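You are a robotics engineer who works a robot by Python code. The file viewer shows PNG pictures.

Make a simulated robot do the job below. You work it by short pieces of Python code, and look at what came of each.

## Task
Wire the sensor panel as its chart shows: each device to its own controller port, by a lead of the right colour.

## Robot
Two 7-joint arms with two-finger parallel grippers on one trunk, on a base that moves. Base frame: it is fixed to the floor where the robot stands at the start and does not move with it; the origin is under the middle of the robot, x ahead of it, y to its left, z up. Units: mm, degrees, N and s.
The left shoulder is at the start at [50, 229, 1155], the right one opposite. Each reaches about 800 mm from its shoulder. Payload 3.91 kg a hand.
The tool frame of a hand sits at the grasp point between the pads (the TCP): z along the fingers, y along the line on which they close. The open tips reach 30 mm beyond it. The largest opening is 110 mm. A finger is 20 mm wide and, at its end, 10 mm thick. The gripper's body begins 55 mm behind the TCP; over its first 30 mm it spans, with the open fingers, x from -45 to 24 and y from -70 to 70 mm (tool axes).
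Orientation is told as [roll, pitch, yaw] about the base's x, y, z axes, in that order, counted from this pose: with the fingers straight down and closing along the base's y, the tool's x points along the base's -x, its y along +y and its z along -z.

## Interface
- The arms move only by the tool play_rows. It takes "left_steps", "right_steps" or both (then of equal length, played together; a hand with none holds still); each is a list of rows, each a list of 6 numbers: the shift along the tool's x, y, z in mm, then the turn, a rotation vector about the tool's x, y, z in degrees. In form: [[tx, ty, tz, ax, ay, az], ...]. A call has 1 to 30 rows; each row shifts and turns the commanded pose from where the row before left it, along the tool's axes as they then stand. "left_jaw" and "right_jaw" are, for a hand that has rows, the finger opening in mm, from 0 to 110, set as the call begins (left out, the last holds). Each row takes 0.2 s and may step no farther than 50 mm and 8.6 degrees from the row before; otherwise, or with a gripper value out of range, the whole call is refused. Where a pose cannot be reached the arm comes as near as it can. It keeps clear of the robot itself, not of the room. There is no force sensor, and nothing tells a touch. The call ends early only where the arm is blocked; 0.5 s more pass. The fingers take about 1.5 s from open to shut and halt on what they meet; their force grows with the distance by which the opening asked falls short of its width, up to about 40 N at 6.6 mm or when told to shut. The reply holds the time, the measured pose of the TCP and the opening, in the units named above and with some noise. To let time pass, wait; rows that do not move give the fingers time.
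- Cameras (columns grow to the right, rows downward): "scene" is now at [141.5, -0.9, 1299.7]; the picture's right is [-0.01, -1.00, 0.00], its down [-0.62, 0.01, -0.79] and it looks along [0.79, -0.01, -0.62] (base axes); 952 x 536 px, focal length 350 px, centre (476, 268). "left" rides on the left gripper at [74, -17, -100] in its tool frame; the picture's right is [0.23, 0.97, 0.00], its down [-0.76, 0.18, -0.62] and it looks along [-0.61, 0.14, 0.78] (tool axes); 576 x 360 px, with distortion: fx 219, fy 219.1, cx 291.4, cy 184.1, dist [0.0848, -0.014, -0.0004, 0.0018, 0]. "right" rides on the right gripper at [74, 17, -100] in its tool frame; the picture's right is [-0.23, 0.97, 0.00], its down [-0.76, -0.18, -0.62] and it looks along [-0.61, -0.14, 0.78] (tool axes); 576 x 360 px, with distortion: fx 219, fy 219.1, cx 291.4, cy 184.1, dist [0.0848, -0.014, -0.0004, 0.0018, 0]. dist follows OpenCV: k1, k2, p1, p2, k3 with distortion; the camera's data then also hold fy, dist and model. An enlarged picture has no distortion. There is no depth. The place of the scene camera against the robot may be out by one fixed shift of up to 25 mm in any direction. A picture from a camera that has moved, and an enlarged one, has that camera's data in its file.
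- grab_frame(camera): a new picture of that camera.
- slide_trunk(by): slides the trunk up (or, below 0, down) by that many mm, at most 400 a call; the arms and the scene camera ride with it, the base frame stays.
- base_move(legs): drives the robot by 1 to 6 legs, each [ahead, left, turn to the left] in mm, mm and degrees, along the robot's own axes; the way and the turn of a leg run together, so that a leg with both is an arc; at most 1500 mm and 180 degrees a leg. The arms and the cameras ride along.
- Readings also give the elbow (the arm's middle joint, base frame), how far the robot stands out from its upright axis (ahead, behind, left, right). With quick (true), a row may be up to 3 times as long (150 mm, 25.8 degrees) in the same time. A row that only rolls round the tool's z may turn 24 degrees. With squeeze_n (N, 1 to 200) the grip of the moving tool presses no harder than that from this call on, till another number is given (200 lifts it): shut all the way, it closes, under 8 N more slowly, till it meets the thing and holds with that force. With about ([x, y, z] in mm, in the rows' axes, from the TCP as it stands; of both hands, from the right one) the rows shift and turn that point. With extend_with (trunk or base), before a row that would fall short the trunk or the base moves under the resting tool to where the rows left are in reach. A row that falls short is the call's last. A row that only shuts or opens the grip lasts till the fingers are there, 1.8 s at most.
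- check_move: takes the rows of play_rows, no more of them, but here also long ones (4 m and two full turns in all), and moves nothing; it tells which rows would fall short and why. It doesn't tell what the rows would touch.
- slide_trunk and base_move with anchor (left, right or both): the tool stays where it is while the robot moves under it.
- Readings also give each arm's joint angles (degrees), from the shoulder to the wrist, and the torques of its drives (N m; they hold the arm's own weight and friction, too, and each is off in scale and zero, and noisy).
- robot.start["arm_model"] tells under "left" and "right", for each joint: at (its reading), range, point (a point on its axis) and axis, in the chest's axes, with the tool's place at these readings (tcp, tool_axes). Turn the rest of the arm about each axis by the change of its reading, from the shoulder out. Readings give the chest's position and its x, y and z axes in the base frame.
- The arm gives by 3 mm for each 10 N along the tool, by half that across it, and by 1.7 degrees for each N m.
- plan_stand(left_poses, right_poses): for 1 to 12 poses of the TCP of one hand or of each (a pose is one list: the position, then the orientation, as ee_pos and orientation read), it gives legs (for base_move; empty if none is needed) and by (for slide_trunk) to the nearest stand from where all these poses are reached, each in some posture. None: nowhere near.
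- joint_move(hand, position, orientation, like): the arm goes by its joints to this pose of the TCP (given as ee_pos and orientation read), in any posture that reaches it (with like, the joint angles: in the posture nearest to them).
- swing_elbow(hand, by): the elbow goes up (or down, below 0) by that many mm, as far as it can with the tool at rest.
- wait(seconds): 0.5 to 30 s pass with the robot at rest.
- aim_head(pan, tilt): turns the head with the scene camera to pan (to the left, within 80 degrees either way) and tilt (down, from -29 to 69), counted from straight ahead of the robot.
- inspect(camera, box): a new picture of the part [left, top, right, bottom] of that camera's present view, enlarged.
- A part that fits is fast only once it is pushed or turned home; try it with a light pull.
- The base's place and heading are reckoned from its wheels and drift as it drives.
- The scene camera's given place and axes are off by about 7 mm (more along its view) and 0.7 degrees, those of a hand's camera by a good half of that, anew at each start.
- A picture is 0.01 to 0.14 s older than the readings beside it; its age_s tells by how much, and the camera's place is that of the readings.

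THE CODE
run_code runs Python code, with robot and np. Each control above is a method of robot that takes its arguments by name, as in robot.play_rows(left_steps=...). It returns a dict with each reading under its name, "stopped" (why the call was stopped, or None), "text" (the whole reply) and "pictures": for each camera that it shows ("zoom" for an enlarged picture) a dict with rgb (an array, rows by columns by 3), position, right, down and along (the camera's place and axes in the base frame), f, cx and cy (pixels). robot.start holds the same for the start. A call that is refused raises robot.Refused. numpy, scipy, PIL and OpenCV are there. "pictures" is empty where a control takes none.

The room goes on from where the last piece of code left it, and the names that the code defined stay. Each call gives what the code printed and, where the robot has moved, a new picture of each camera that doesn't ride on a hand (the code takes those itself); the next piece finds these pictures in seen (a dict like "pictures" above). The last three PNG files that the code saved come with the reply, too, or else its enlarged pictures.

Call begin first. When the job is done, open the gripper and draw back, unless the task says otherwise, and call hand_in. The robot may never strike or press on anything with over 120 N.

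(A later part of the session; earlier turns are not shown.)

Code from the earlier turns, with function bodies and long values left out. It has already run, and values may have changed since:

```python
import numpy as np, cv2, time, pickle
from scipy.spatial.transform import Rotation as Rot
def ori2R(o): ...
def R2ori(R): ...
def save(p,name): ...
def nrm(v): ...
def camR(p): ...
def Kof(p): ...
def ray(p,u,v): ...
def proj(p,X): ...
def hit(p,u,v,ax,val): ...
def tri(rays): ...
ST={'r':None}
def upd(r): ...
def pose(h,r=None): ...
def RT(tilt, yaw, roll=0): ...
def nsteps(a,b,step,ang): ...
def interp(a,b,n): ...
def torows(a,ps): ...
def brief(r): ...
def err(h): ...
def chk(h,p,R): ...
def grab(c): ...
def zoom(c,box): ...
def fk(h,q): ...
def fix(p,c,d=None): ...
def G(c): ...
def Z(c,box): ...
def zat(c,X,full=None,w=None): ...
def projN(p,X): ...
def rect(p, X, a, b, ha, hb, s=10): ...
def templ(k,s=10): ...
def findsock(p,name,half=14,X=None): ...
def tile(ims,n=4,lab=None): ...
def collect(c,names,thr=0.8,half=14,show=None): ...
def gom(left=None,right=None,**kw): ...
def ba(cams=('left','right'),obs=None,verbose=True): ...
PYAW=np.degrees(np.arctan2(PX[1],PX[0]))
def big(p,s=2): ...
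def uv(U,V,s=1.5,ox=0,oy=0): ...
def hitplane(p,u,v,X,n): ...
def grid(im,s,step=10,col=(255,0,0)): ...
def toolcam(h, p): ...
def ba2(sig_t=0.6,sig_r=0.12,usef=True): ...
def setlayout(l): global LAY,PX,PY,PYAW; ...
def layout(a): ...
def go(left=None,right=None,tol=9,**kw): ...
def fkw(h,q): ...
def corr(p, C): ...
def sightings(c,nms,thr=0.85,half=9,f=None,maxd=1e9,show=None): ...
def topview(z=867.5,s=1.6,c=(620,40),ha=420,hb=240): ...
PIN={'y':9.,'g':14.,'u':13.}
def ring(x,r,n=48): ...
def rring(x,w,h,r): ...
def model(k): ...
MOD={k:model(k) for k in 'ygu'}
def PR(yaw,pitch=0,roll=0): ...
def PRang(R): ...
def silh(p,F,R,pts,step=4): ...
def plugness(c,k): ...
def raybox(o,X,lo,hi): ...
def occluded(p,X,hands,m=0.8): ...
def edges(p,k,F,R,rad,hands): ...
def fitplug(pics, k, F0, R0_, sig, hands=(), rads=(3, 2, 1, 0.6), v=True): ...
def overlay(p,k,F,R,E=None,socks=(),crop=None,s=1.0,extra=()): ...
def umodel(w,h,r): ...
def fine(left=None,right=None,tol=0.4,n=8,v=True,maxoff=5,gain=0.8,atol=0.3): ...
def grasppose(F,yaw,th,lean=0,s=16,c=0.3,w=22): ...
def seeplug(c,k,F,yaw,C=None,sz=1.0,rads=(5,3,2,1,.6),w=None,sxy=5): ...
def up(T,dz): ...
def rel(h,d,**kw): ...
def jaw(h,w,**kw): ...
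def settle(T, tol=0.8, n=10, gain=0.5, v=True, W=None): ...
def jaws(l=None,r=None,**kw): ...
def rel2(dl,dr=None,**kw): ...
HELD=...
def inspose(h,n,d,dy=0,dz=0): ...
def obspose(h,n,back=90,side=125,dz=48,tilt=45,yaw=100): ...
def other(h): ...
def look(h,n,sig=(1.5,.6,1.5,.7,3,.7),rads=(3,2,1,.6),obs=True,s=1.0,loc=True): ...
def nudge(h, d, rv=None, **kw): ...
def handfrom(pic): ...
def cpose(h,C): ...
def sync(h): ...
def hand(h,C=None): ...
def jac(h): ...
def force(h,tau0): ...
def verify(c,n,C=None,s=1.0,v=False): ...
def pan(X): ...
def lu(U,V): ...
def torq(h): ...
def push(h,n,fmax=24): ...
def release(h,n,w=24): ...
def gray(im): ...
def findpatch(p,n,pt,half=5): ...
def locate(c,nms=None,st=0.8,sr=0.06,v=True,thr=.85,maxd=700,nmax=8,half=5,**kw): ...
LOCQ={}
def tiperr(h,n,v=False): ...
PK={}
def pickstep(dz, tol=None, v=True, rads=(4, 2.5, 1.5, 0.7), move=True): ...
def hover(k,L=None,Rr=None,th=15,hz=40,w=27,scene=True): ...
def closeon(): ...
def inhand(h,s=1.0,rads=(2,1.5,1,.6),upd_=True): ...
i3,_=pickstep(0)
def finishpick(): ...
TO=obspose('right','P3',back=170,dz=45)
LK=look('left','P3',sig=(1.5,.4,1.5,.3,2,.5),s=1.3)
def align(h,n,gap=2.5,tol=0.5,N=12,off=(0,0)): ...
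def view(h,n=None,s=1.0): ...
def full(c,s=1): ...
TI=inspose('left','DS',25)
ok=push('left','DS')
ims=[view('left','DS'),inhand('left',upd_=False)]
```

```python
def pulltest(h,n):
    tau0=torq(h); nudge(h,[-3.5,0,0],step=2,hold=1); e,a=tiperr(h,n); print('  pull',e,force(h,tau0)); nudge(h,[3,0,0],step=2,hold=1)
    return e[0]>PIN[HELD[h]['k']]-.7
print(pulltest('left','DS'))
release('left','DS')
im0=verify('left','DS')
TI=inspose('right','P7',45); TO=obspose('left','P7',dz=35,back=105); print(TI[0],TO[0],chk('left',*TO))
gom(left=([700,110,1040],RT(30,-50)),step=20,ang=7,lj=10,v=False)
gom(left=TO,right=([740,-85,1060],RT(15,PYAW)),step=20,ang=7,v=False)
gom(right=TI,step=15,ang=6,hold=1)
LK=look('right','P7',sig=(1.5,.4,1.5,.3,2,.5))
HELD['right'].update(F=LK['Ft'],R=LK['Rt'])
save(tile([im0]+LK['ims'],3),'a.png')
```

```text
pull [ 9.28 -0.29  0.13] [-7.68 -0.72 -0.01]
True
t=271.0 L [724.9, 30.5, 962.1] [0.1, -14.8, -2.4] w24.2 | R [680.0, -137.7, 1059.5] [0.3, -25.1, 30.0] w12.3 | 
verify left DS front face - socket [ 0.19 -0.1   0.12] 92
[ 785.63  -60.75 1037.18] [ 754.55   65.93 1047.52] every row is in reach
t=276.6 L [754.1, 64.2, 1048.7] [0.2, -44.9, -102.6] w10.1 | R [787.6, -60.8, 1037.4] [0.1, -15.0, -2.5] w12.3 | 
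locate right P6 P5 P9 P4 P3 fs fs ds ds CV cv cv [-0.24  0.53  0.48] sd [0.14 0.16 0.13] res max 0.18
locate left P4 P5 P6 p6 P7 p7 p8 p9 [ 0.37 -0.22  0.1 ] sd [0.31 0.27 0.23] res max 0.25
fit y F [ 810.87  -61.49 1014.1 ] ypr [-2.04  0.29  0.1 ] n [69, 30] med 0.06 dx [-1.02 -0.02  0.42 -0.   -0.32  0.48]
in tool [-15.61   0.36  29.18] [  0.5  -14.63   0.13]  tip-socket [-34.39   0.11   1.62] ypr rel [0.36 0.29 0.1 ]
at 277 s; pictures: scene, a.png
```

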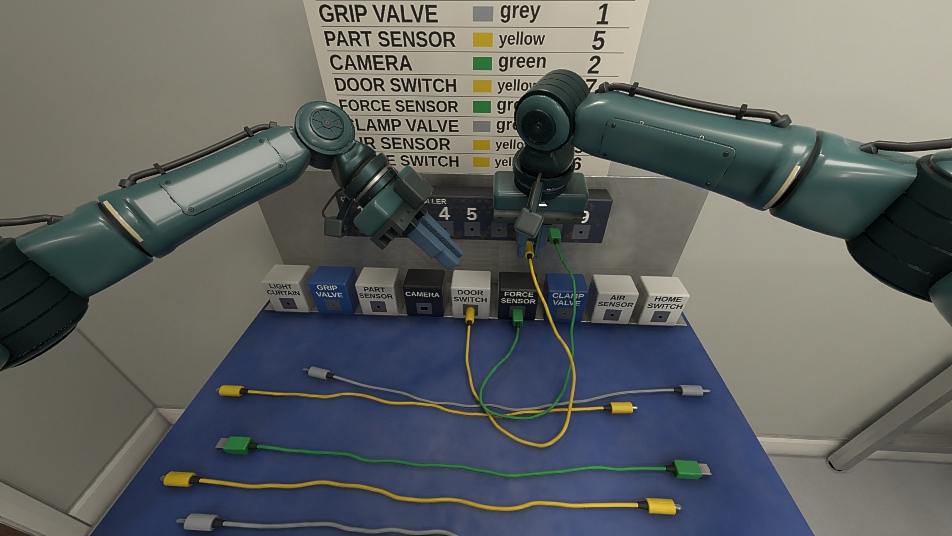

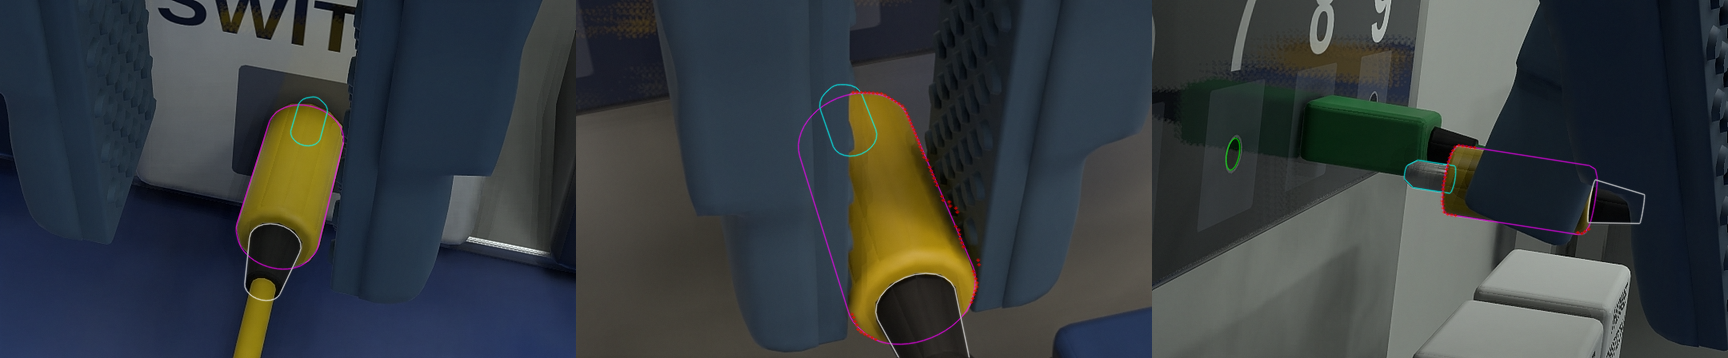

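```python
def push(h,n,fmax=26):
    L=PIN[HELD[h]['k']]; tau0=torq(h); e,a=tiperr(h,n); cmd=e[0]; last=e[0]; home=False
    for i in range(16):
        d=3 if cmd<L-2 else 2
        nudge(h,[d,0,0],step=1.5,hold=1); cmd+=d
        e,a=tiperr(h,n); F=force(h,tau0); print('  push cmd %.1f'%cmd,e,'F',np.round(F,0))
        if e[0]>L-0.6 and e[0]-last<0.6 and F[0]>6: home=True; break
        if F[0]>fmax or cmd-e[0]>11: break
        if e[0]<1.5 and cmd-e[0]>4: break
        last=e[0]
    lag=cmd-e[0]
    if not home:
        nudge(h,[-lag,0,0],step=2,hold=1); print('NOT HOME'); return False
    nudge(h,[-lag-1.5,0,0],step=2,hold=1); F=force(h,tau0); back=1.5
    while F[0]>-2.5 and back<5:
        nudge(h,[-1,0,0],hold=1); back+=1; F=force(h,tau0)
    e2,a=tiperr(h,n); print('  pull',back,e2,np.round(F,1))
    nudge(h,[back-.5,0,0],step=2,hold=1)
    return e2[0]>L-0.7
def plugin(h,n,off=(0,0)):
    ok=align(h,n,off=off); ims=[view(h,n)]
    if ok:
        ok=push(h,n); ims.append(inhand(h,upd_=False))
        if ok: release(h,n); ims.append(verify(h,n))
    print('RESULT',n,ok); return ok,ims
ok,ims=plugin('right','P7')
if ok: ims.append(verify('left','P7'))
save(tile(ims,2),'a.png')
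```

```text
align 0 [-34.32   0.12   1.58] [ 0.03 -0.35  0.36]
  align 1 [-7.23  0.69 -0.53] [ 0.05 -0.11  0.34]
  align 2 [-3.21  1.05  0.32] [ 0.04 -0.15  0.41]
  align 3 [-3.1   0.01  0.52] [ 0.05 -0.29  0.41]
  push cmd -0.1 [0.15 0.07 0.13] F [ 1. -1.  1.]
  push cmd 2.9 [1.7  0.07 0.14] F [ 2. -2.  0.]
  push cmd 5.9 [3.69 0.14 0.14] F [ 5. -1.  1.]
  push cmd 8.9 [4.72 0.16 0.13] F [ 9. -1.  1.]
  push cmd 10.9 [7.38 0.19 0.12] F [ 8. -1.  0.]
  push cmd 12.9 [9.2 0.2 0.1] F [ 8. -1. -1.]
  push cmd 14.9 [9.25 0.17 0.04] F [11.  0.  2.]
  pull 2.5 [9.19 0.19 0.19] [-4.  -3.6  0.4]
 inhand right was [-15.61   0.36  29.18] now [-15.62   0.38  29.05] [  0.52 -14.14   0.13] 70
t=289.7 L [754.6, 63.3, 1048.5] [0.4, -44.9, -102.5] w10.1 | R [777.0, -61.6, 1085.7] [0.4, -15.0, -2.4] w24.4 | 
verify right P7 front face - socket [0.17 0.02 0.09] 52
RESULT P7 True
verify left P7 front face - socket [ 0.15 -0.04  0.12] 94
at 290 s; pictures: scene, a.png
```

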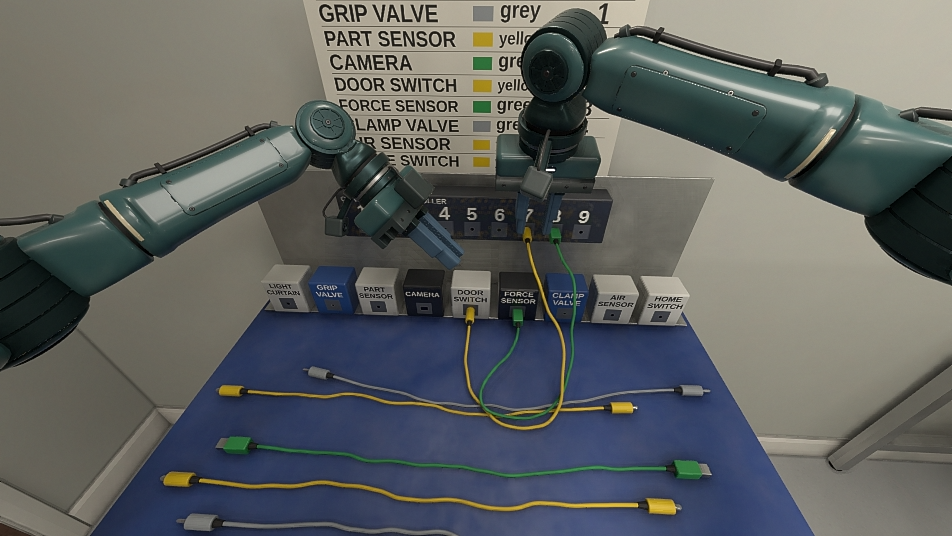

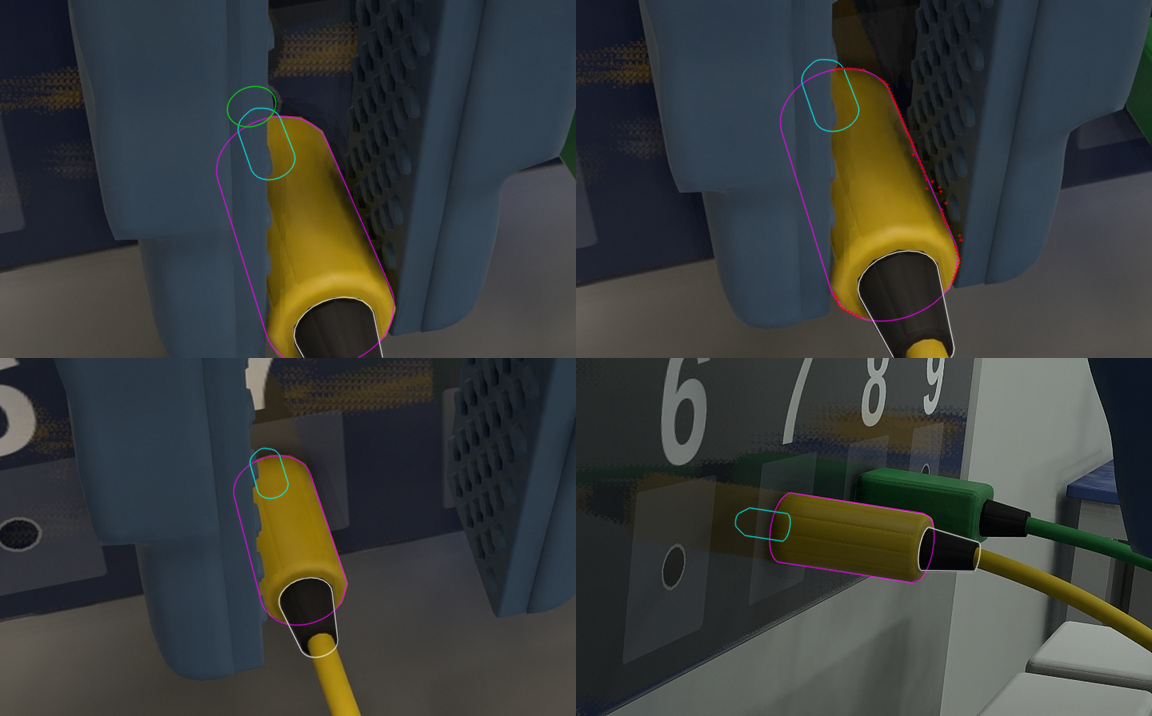

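```python
def home():
    gom(left=([690,max(170,pose('left')[0][1]),1090],RT(25,-30)),right=([700,min(-170,pose('right')[0][1]),1100],RT(20,0)),step=25,v=False)
    gom(left=([660,330,1070],RT(20,0)),right=([660,-300,1070],RT(20,0)),step=30,lj=27,rj=27,v=False)
home()
save(topview(867.4),'a.png')
```

```text
at 294 s; pictures: scene, a.png
```

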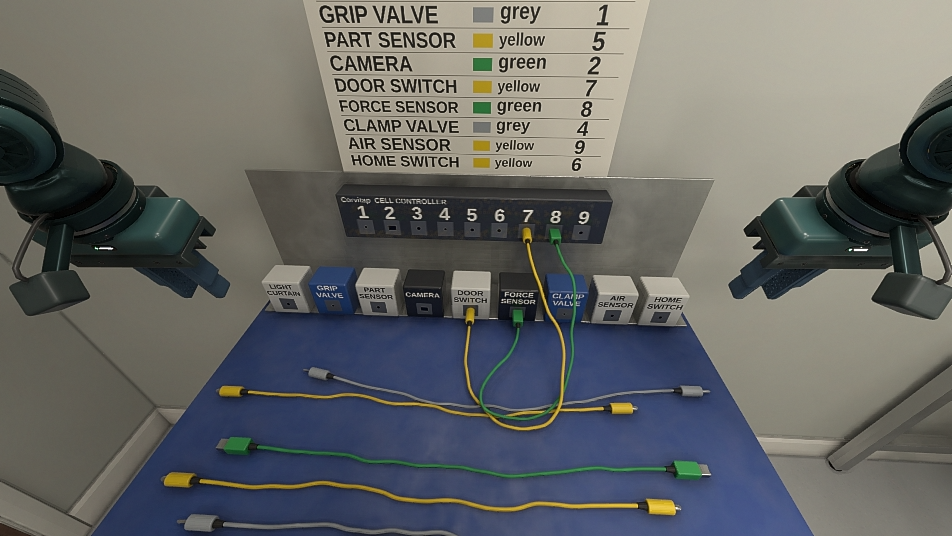

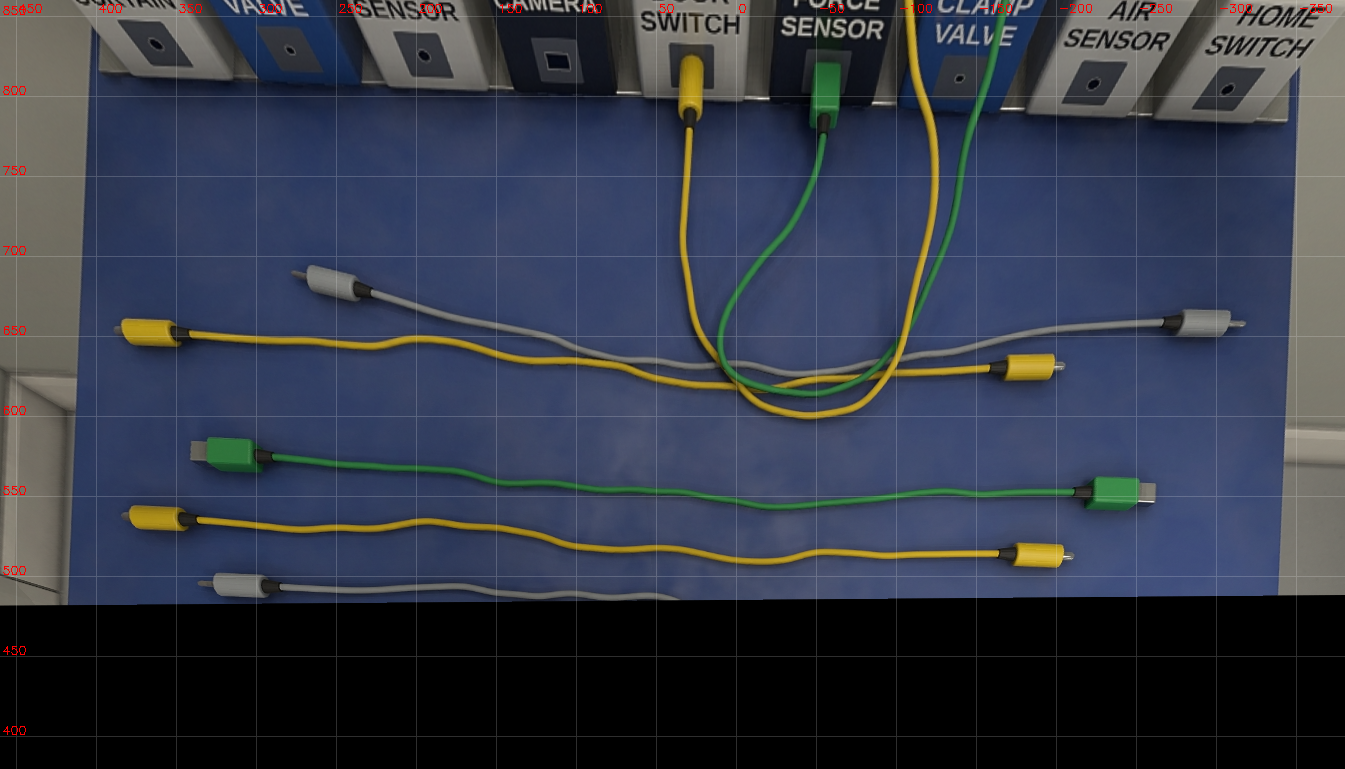

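```python
T,ims=hover('y',(537,377,87),(512,-203,-92))
print(chk('left',*T['left']),chk('right',*T['right']))
gom(left=([590,350,1010],RT(15,45)),right=([580,-230,1020],RT(15,-45)),v=False)
gom(left=up(T['left'],50),right=up(T['right'],50),step=25,v=False)
gom(**T,step=20,hold=1)
i2,_=pickstep(15); i3,_=pickstep(0)
ims=i3+finishpick()
save(tile(ims,2),'a.png')
```

```text
fit y F [536.79 373.81 867.43] ypr [87.52  0.02 -0.  ] n [108] med 0.08 dx [-3.2  -0.09  0.02 -0.   -0.02  0.52]
fit y F [ 512.58 -201.48  867.42] ypr [-92.34   0.01  -0.  ] n [111] med 0.04 dx [-1.54  0.61  0.02 -0.   -0.01 -0.34]
every row is in reach right hand would fall short: row 1 (row 1: joint 6, 7 at its end (1 is at the shoulder); short by 10.0 mm and 4.0 degrees; another posture of the arm reaches the last pose; with extend_with the robot looks for a place from which the rows are in reach)
t=299.8 L [535.1, 352.7, 949.6] [0.0, -15.0, 87.6] w27.1 | R [515.9, -177.7, 969.3] [-0.8, -14.8, -92.2] w27.1 | 
time_s: 299.8
left_ee_pos: [535.1, 352.7, 949.6]
left_orientation: [0.0, -15.0, 87.6]
left_width: 27.1
left_joint angles: [88.2, 76.2, -93.2, 135.8, 77.8, -99.5, 146.5]
left_joint torques: [5.93, 1.27, 3.07, -0.61, -0.2, -0.08, 0.13]
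left_elbow: [362.3, 549.2, 1151.1]
right_ee_pos: [515.9, -177.7, 969.3]
right_orientation: [-0.8, -14.8, -92.2]
right_width: 27.1
right_joint angles: [142.6, 26.1, -146.3, 138.2, 109.4, -57.1, 172.4]
right_joint torques: [8.39, -1.3, 2.84, -1.58, -0.06, -0.17, -0.07]
right_elbow: [459.2, -328.8, 1370.5]
right hand out of reach, approached as far as the arm can: row 2 (row 2: joint 3, 7 at its end (1 is at the shoulder); short by 19.0 mm and 0.0 degrees)
left joints allow a turn about the tool's z of: [320.0, -20.0]
right joints allow a turn about the tool's z of: [0.0, -350.0]
trunk travel left (down, up): [-375.0, 128.0]
robot x, y, heading: [221.6, 22.3, 0.2]
stands out: [370.0, 295.0, 586.0, 425.0]
chest position: [223.9, 24.1, 1153.2]
chest axes: [[1.0, 0.0054, 0.0], [-0.0054, 1.0, -0.0001], [0.0, 0.0001, 1.0]]
head pan, tilt: [-0.1, 38.0]
Traceback (most recent call last):
  File "code68", line 6, in <module>
    gom(**T,step=20,hold=1)
    ~~~^^^^^^^^^^^^^^^^^^^^
  File "code14", line 5, in gom
    return go(left=left,right=right,**kw)
  File "code26", line 14, in go
    print(r['text'][:1800]); sync('left'); sync('right'); raise RuntimeError('%s short %s %s'%(h,e,a))
                                                          ^^^^^^^^^^^^^^^^^^^^^^^^^^^^^^^^^^^^^^^^^^^^
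RuntimeError: left short [-0.72  1.45 17.59] [-0.    0.    0.08]
at 300 s; pictures: scene, 2099_zoom.png, 2103_zoom.png
```

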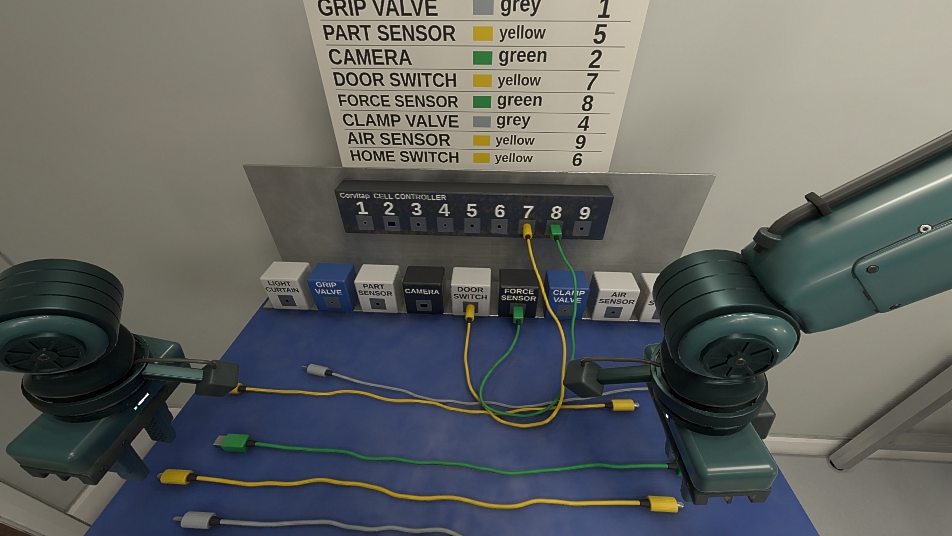

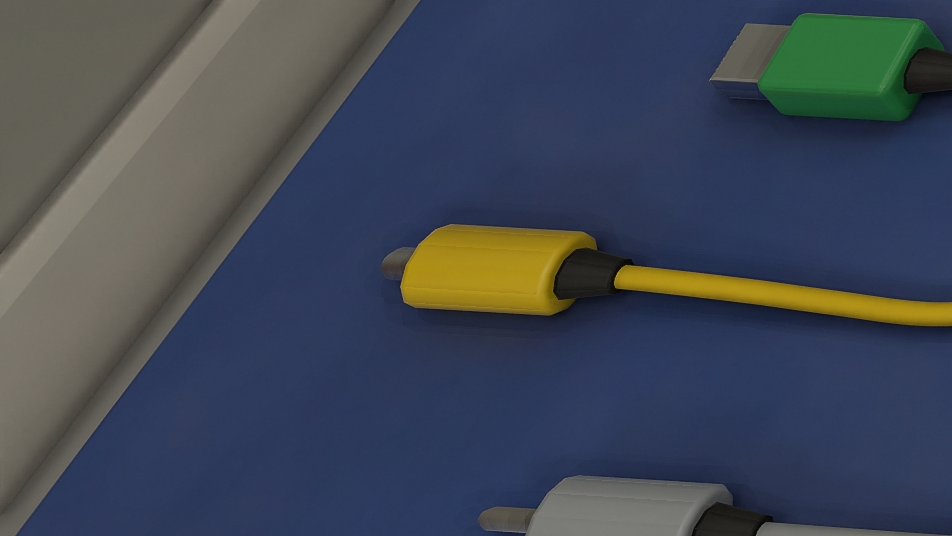

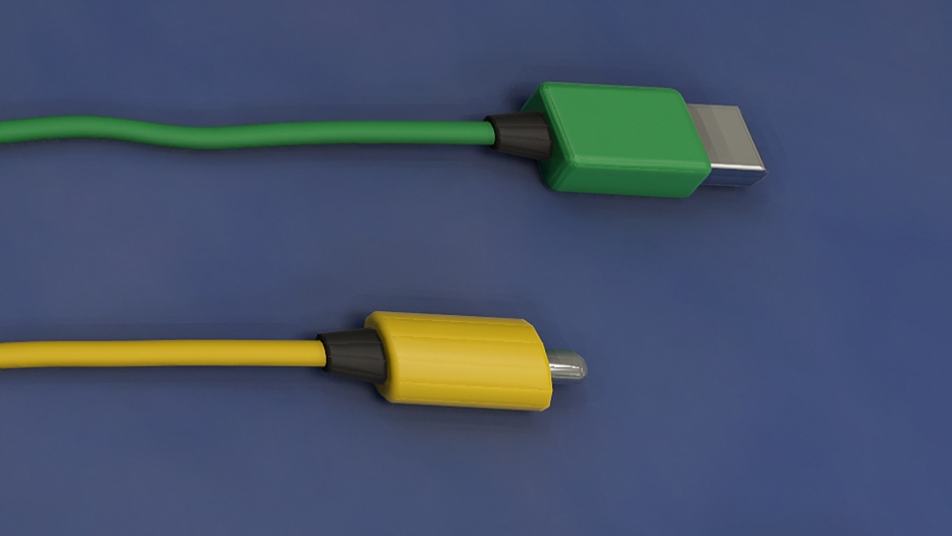

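```python
gom(left=([590,350,1000],RT(15,75)),right=([580,-210,1000],RT(15,-75)),step=20)
def base(dx,dy=0):
    r=upd(robot.base_move(legs=[[dx,dy,0]])); sync('left'); sync('right'); print(brief(r),r['robot x, y, heading'],r['chest axes'][0])
    upd(robot.wait(seconds=.5))
    C=locate('scene',v=False,half=8); print('scene fix',None if C is None else (C[1],Rot.from_matrix(C[2]).as_rotvec(degrees=True),LOCQ['scene']))
    return C
C=base(-90)
r=upd(robot.swing_elbow(hand='right',by=-120)); print(r['right_joint angles'],r['right_elbow'],r['left_elbow']); sync('right')
print(chk('left',*up(T['left'],-40)),chk('right',*up(T['right'],-40)))
```

```text
t=301.1 L [590.4, 349.6, 1002.9] [0.2, -14.9, 75.0] w27.1 | R [578.8, -210.4, 1001.0] [0.1, -15.1, -75.0] w27.1 | 
t=302.6 L [499.8, 350.6, 1004.5] [0.1, -15.0, 75.2] w27.1 | R [488.6, -210.1, 1001.1] [0.0, -15.1, -74.9] w27.1 |  [132.6, 22.0, 0.3] [1.0, 0.0077, -0.0003]
scene fix (array([0.28, 0.23, 0.08]), array([-0.  ,  0.01, -0.01]), (32, array([0.41, 0.44, 0.59]), np.float64(0.07145726657516724)))
[108.8, 54.2, -104.5, 129.9, 91.2, -96.7, 149.1] [370.2, -444.3, 1211.2] [304.5, 537.3, 1166.8]
every row is in reach every row is in reach
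at 305 s; pictures: scene, 2128_zoom.png, 2129_zoom.png, 2130_zoom.png
```

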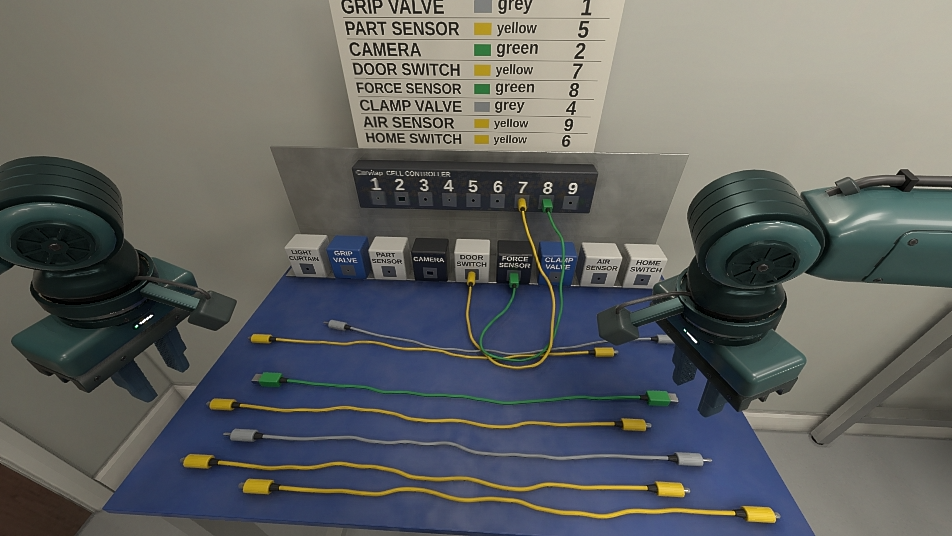

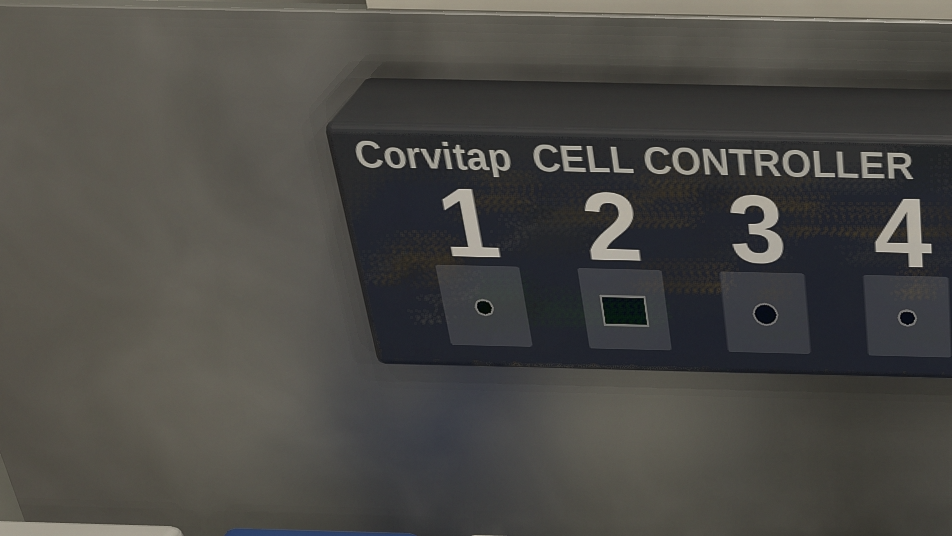

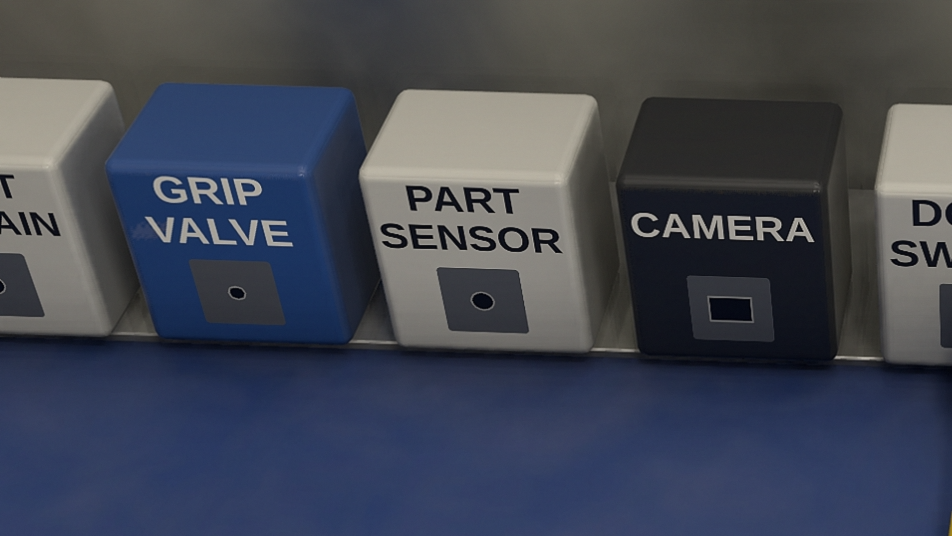

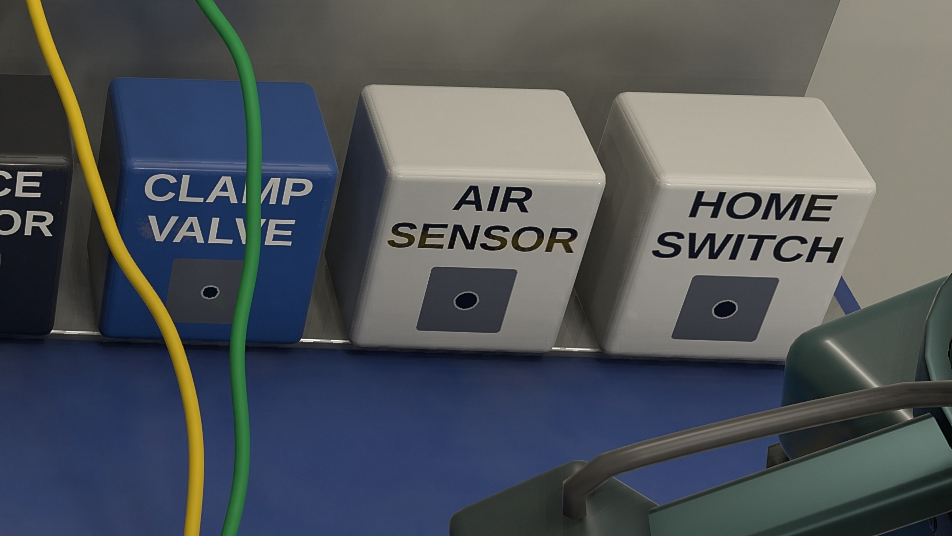

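```python
def closeon():
    r=jaws(l=0 if 'left' in PK else None,r=0 if 'right' in PK else None,squeeze_n=200); print(brief(r))
    for h,q in PK.items():
        Ft=q['Ft'].copy(); Ft[1]=-.1 if h=='left' else .3
        HELD[h]=dict(k=q['k'],F=Ft,R=RT(0,0).T@PR(0,PRang(RT(0,0)@q['Rt'])[1],0))
def inhand(h,s=1.0,rads=(2,1.5,1,.6),upd_=True):
    H=HELD[h]; f=G(h); p,R=handfrom(f); z=zat(h,p+R@(H['F']+H['R']@[-12,0,0]),f); p,R=handfrom(z)
    F,Rp,E=fitplug([z],H['k'],p+R@H['F'],R@H['R'],[1,.15,.6,.2,.3,.3],hands=[(p,R,ST['r'][h+'_width'])],rads=rads,v=False)
    print(' inhand',h,'was',H['F'],'now',R.T@(F-p),PRang(RT(0,0)@R.T@Rp),len(E[0][0]))
    if upd_: H['F']=R.T@(F-p); H['R']=R.T@Rp
    return overlay(z,H['k'],F,Rp,E[0],s=s)
gom(left=up(T['left'],40),right=up(T['right'],40),step=25,v=False)
gom(**T,step=20,hold=1)
i2,_=pickstep(15); i3,_=pickstep(0)
ims=i3+finishpick()
print(ST['r']['left_joint angles'],ST['r']['right_joint angles'])
save(tile(ims,2),'a.png')
```

```text
t=307.3 L [536.4, 350.2, 933.5] [0.2, -15.1, 87.7] w27.1 | R [513.6, -178.2, 933.4] [-0.1, -15.2, -92.6] w27.1 | 
  left F [537.56 373.83 868.98] yaw 87.5 n 125 lm None move [ -0.59  -0.97 -26.78] 0.3
  right F [ 514.47 -201.21  868.03] yaw -92.5 n 133 lm None move [ -0.25   0.48 -25.75] 0.3
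  left F [537.58 373.88 868.66] yaw 87.6 n 130 lm None move [ -0.46  -0.05 -16.05] 0.2
  right F [ 513.43 -202.02  868.  ] yaw -92.5 n 138 lm None move [  0.66  -0.45 -13.58] 0.3
  left F [537.42 373.13 868.88] yaw 87.5 n 128 lm None move [0.35 0.92 0.24] 0.3
  right F [ 512.99 -200.93  867.45] yaw -92.6 n 143 lm None move [-0.9   1.27  0.7 ] 0.3
  left F [537.48 373.14 868.83] yaw 87.5 n 130 lm None move [0.26 0.95 0.01] 0.3
  right F [ 514.12 -200.04  867.15] yaw -92.5 n 139 lm None move [ 0.18 -0.87 -0.01] 0.3
t=311.3 L [536.4, 349.3, 892.6] [0.1, -15.0, 87.7] w12.5 | R [513.3, -175.3, 891.2] [-0.1, -15.2, -92.6] w12.7 | 
 inhand left was [-16.94  -0.1   29.83] now [-16.84  -0.09  29.72] [  0.14 -14.71   0.04] 74
 inhand right was [-16.64   0.3   29.95] now [-16.87   0.39  30.33] [ -0.08 -15.13  -0.02] 74
[82.1, 62.5, -96.8, 113.8, 71.4, -90.5, 140.6] [93.3, 42.3, -110.6, 117.5, 80.6, -87.6, 169.3]
at 311 s; pictures: scene, a.png
```

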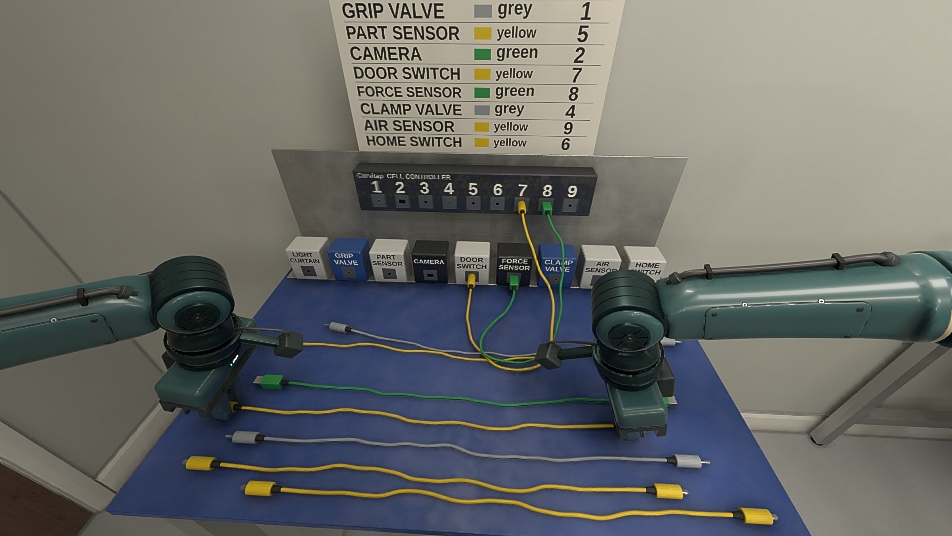

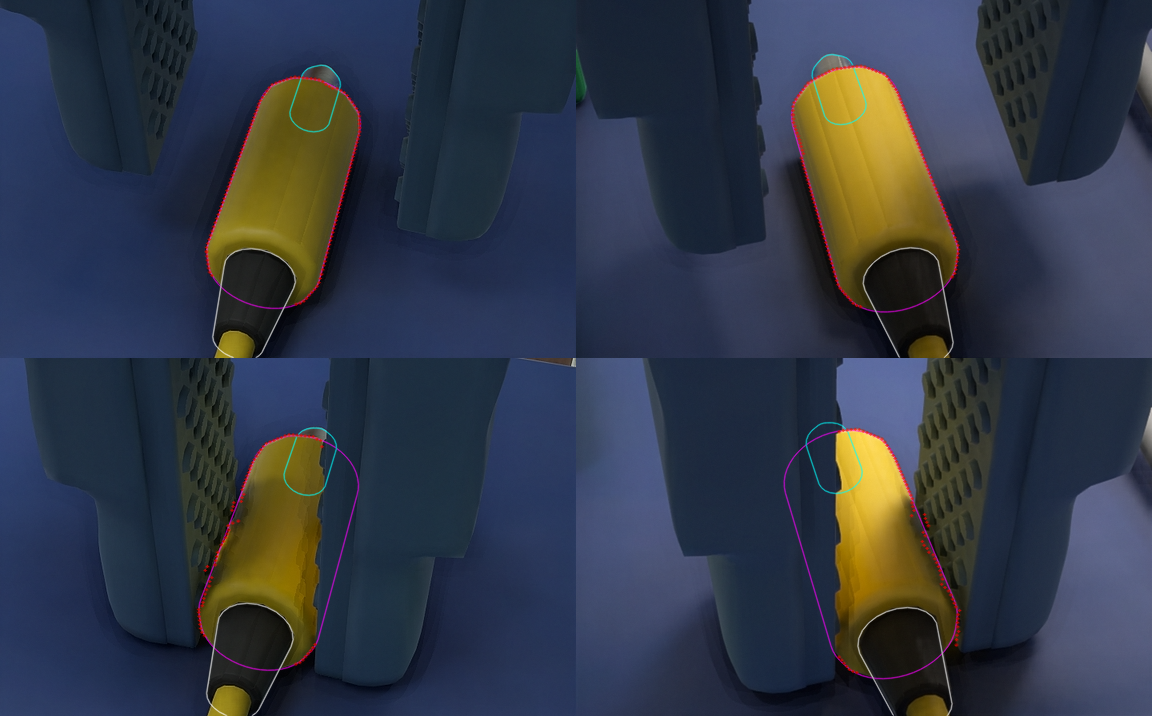

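```python
rel2([0,-2,12],[0,2,12],step=4,v=False)
gom(left=([545,325,980],RT(15,75)),right=([530,-165,980],RT(15,-75)),step=15,v=False)
gom(left=([560,290,1050],RT(15,45)),right=([550,-140,1050],RT(15,-45)),step=20,ang=6,v=False)
gom(left=([590,200,1070],RT(15,PYAW)),right=([570,-100,1075],RT(20,0)),step=20,ang=6)
C=base(90)
def station(h,n='P3',d=110):
    o=other(h); s=1 if o=='right' else -1
    TI=inspose(h,n,d); TO=obspose(o,n,back=d+62,dz=45)
    gom(**{h:TI,o:(TO[0]+[-15,-s*70,15],RT(30,s*50))},step=20,ang=7,v=False)
    gom(**{o:TO},step=20,ang=7,hold=1)
    LK=look(h,n,sig=(1.5,.4,1.5,.3,1.5,.5))
    HELD[h].update(F=LK['Ft'],R=LK['Rt']); return LK['ims']
ims=station('left','P2')
save(tile(ims,2),'a.png')
```

```text
t=318.3 L [589.7, 198.6, 1070.1] [0.3, -15.2, -2.3] w12.5 | R [570.1, -100.7, 1073.8] [0.2, -19.7, 0.0] w12.7 | 
t=319.7 L [679.7, 198.4, 1070.2] [0.3, -15.2, -2.3] w12.5 | R [657.5, -99.6, 1073.1] [0.2, -19.7, -0.1] w12.7 |  [221.7, 24.7, 0.4] [1.0, 0.0065, -0.0006]
scene fix (array([ 0.01,  0.75, -0.19]), array([-0.01, -0.02, -0.06]), (32, array([0.42, 0.23, 0.45]), np.float64(0.08893919098692403)))
t=325.8 L [728.6, 162.6, 1036.5] [-0.1, -14.7, -2.5] w12.5 | R [684.6, 37.3, 1054.9] [0.3, -45.1, 97.3] w12.7 | 
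locate left CAM cam cam ps ds ds GV gv gv fs LC lc lc [ 0.22  1.45 -0.7 ] sd [0.22 0.24 0.19] res max 0.11
locate right P4 P3 p3 CAM cam P2 p2 P1 p1 PS ps ps GV gv gv [-0.12  0.93  0.65] sd [0.19 0.12 0.17] res max 0.24
fit y F [ 753.77  161.13 1012.51] ypr [-2.12  0.53 -0.05] n [75, 33] med 0.10 dx [ 0.52  0.02 -0.51  0.   -0.54  0.29]
in tool [-17.24  -0.01  30.21] [  0.44 -14.18   0.11]  tip-socket [-100.77    0.13    0.07] ypr rel [ 0.28  0.53 -0.05]
at 326 s; pictures: scene, a.png
```

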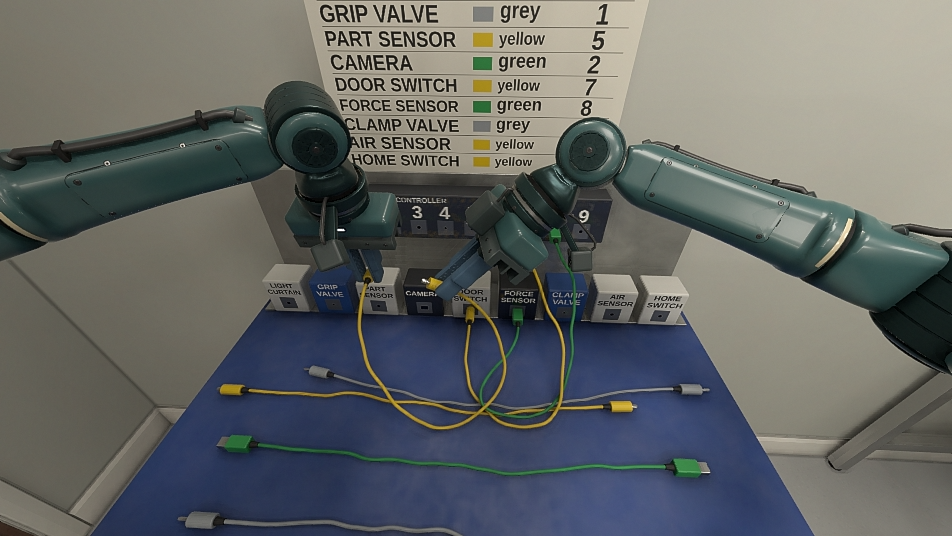

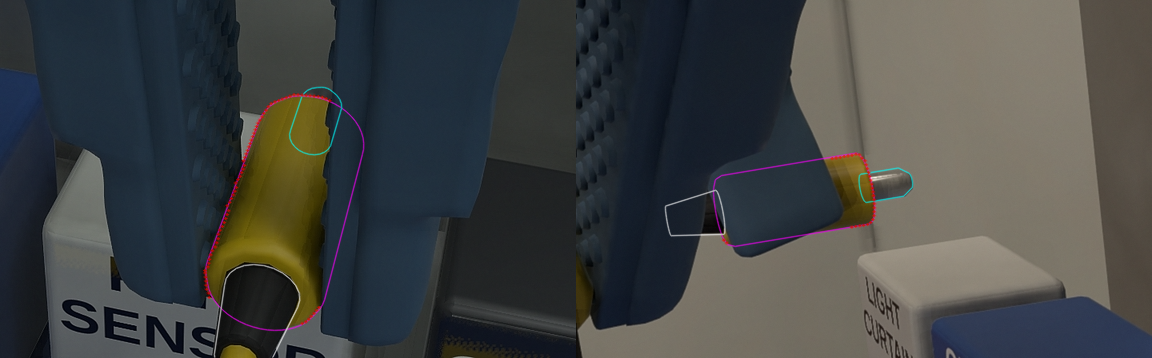

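```python
def approach(h,n,d=25):
    TI=inspose(h,n,d)
    gom(**{h:(TI[0]+[-25,0,55],TI[1])},step=20,v=False)
    gom(**{h:TI},step=15,hold=1)
gom(right=([660,-30,1065],RT(25,20)),step=20,ang=7,v=False)
approach('left','PS')
ok,ims=plugin('left','PS')
save(tile(ims,3),'a.png')
```

```text
t=331.4 L [756.5, 190.1, 914.2] [0.1, -14.2, -2.5] w12.5 | R [660.2, -28.3, 1067.5] [-0.4, -24.9, 20.5] w12.7 | 
  align 0 [-15.96   1.29   2.37] [-0.02  0.04  0.33]
  align 1 [-5.33 -0.46  1.26] [-0.03  0.11  0.31]
  align 2 [-3.14 -0.53  0.37] [-0.02 -0.05  0.35]
  align 3 [-2.17 -0.58  0.2 ] [-0.01  0.04  0.36]
  align 4 [-2.26  0.42  0.29] [-0.03  0.03  0.29]
  push cmd 0.7 [0.87 0.01 0.11] F [2. 1. 1.]
  push cmd 3.7 [2.25 0.01 0.11] F [3. 0. 1.]
  push cmd 6.7 [3.67 0.01 0.16] F [6. 1. 1.]
  push cmd 9.7 [7.25 0.02 0.06] F [ 9.  1. -0.]
  push cmd 11.7 [9.24 0.02 0.04] F [ 9.  0. -0.]
  push cmd 13.7 [9.24 0.05 0.05] F [13.  1. -1.]
  pull 3.5 [9.28 0.01 0.14] [-6.5 -0.2  2.1]
 inhand left was [-17.24  -0.01  30.21] now [-17.33   0.02  30.24] [  0.52 -14.09   0.13] 75
t=344.1 L [728.5, 189.8, 962.3] [-0.1, -14.3, -2.5] w24.6 | R [660.2, -28.5, 1066.6] [-0.4, -24.9, 20.5] w12.7 | 
verify left PS front face - socket [ 0.28 -0.05  0.1 ] 90
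RESULT PS True
at 344 s; pictures: scene, a.png
```

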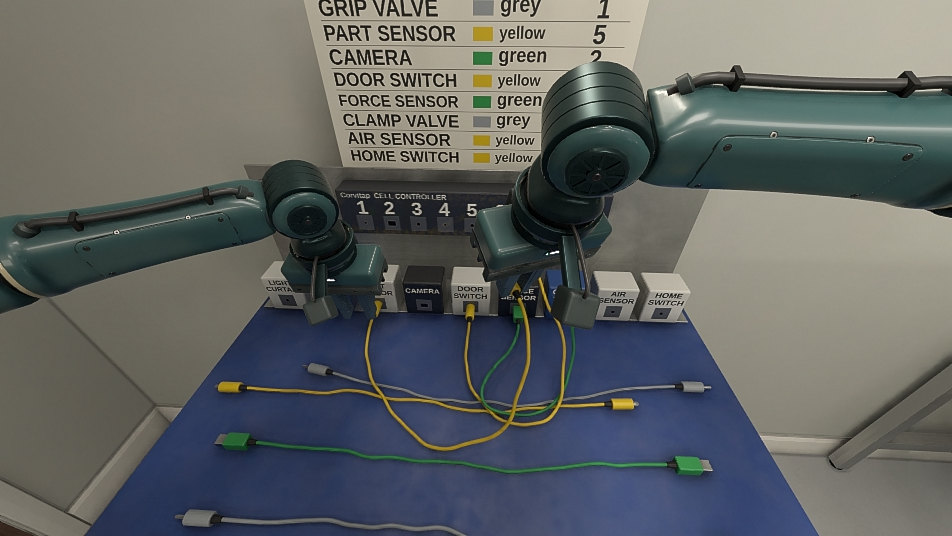

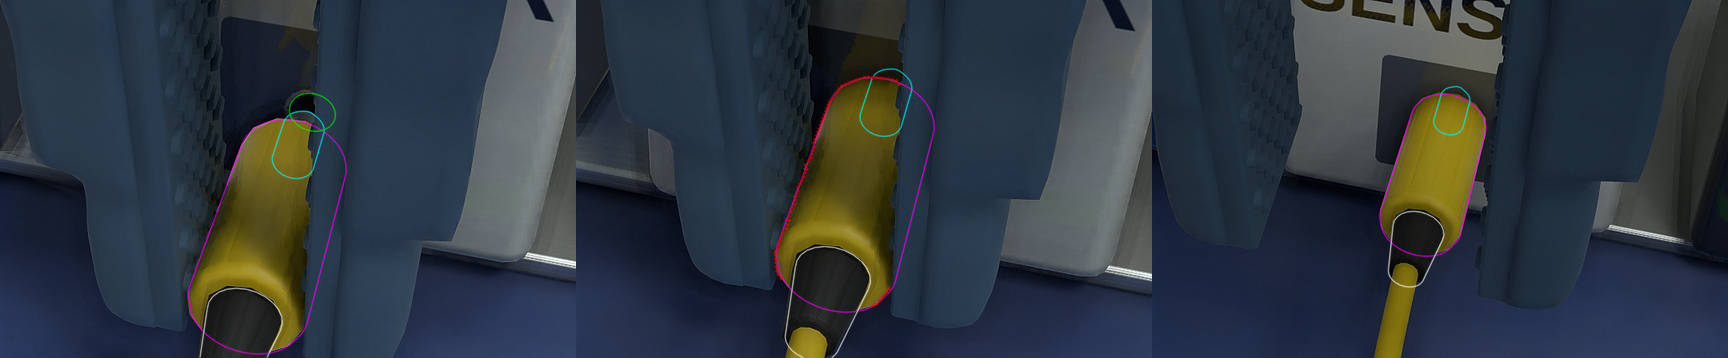

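```python
def toport(h,n):
    o=other(h); s=1 if o=='left' else -1
    TI=inspose(h,n,45); TO=obspose(o,n,dz=38,back=107)
    a,b=chk(h,*TI),chk(o,*TO)
    if 'every' not in a+b or 'short' in a+b: print(a,b)
    gom(**{o:(TO[0]+[-50,s*50,10],RT(30,-s*50))},step=20,ang=7,v=False,**{o[0]+'j':10})
    gom(**{o:TO,h:(TI[0]+[-45,-s*10,25],TI[1])},step=20,ang=7,v=False)
    gom(**{h:TI},step=15,ang=6,hold=1)
    LK=look(h,n,sig=(1.5,.4,1.5,.3,1.5,.5))
    HELD[h].update(F=LK['Ft'],R=LK['Rt']); return LK['ims']
ims=toport('right','P5')
ok,i2=plugin('right','P5'); ims+=i2
if ok: ims.append(verify('left','P5'))
save(tile(ims,3),'a.png')
```

```text
t=349.7 L [756.5, 153.9, 1051.8] [0.2, -45.2, -102.5] w10.5 | R [790.9, 25.6, 1039.2] [-0.1, -15.6, -2.1] w12.7 | 
locate right P4 P3 P2 P1 ds ds CAM cam cam fs fs P9 [ 0.32 -0.09  0.4 ] sd [0.12 0.13 0.12] res max 0.11
locate left P3 p3 P4 p4 P5 p5 P6 p6 p7 p8 p9 [-0.86  1.2  -0.99] sd [0.33 0.38 0.25] res max 0.39
fit y F [ 815.28   25.89 1013.28] ypr [-1.84  0.03 -0.06] n [75, 36] med 0.07 dx [ 0.23 -0.17 -0.54  0.    0.28  0.3 ]
in tool [-16.94   0.29  30.98] [  0.23 -15.41   0.06]  tip-socket [-33.64  -0.37   0.77] ypr rel [ 0.56  0.03 -0.06]
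  align 0 [-33.75  -0.37   0.81] [-0.02 -0.04  0.53]
  align 1 [-7.5  -0.56  0.86] [-0.02 -0.11  0.46]
  align 2 [-3.98 -1.   -0.63] [ 0.   -0.09  0.63]
  align 3 [-2.98 -1.22 -0.62] [-0.01 -0.05  0.04]
  align 4 [-3.09 -0.29  0.28] [-0.02 -0.09  0.04]
  push cmd -0.1 [0.08 0.03 0.02] F [ 1.  1. -1.]
  push cmd 2.9 [1.89 0.12 0.08] F [3. 2. 1.]
  push cmd 5.9 [3.49 0.09 0.04] F [ 6.  3. -2.]
  push cmd 8.9 [4.59 0.06 0.02] F [ 8.  2. -0.]
  push cmd 10.9 [ 7.22  0.1  -0.08] F [ 8.  3. -0.]
  push cmd 12.9 [ 9.13  0.08 -0.09] F [8. 3. 0.]
  push cmd 14.9 [ 9.13  0.1  -0.14] F [13.  4.  0.]
  pull 3.5 [9.09 0.11 0.01] [-5.2  0.7  1.5]
 inhand right was [-16.94   0.29  30.98] now [-16.93   0.25  30.86] [  0.16 -15.35   0.05] 66
t=364.4 L [756.1, 153.7, 1050.5] [0.2, -45.2, -102.5] w10.5 | R [778.3, 28.9, 1087.0] [-0.3, -15.3, -2.7] w24.5 | 
verify right P5 front face - socket [ 0.29 -0.05  0.02] 57
RESULT P5 True
verify left P5 front face - socket [ 0.25 -0.01  0.08] 93
at 364 s; pictures: scene, a.png
```

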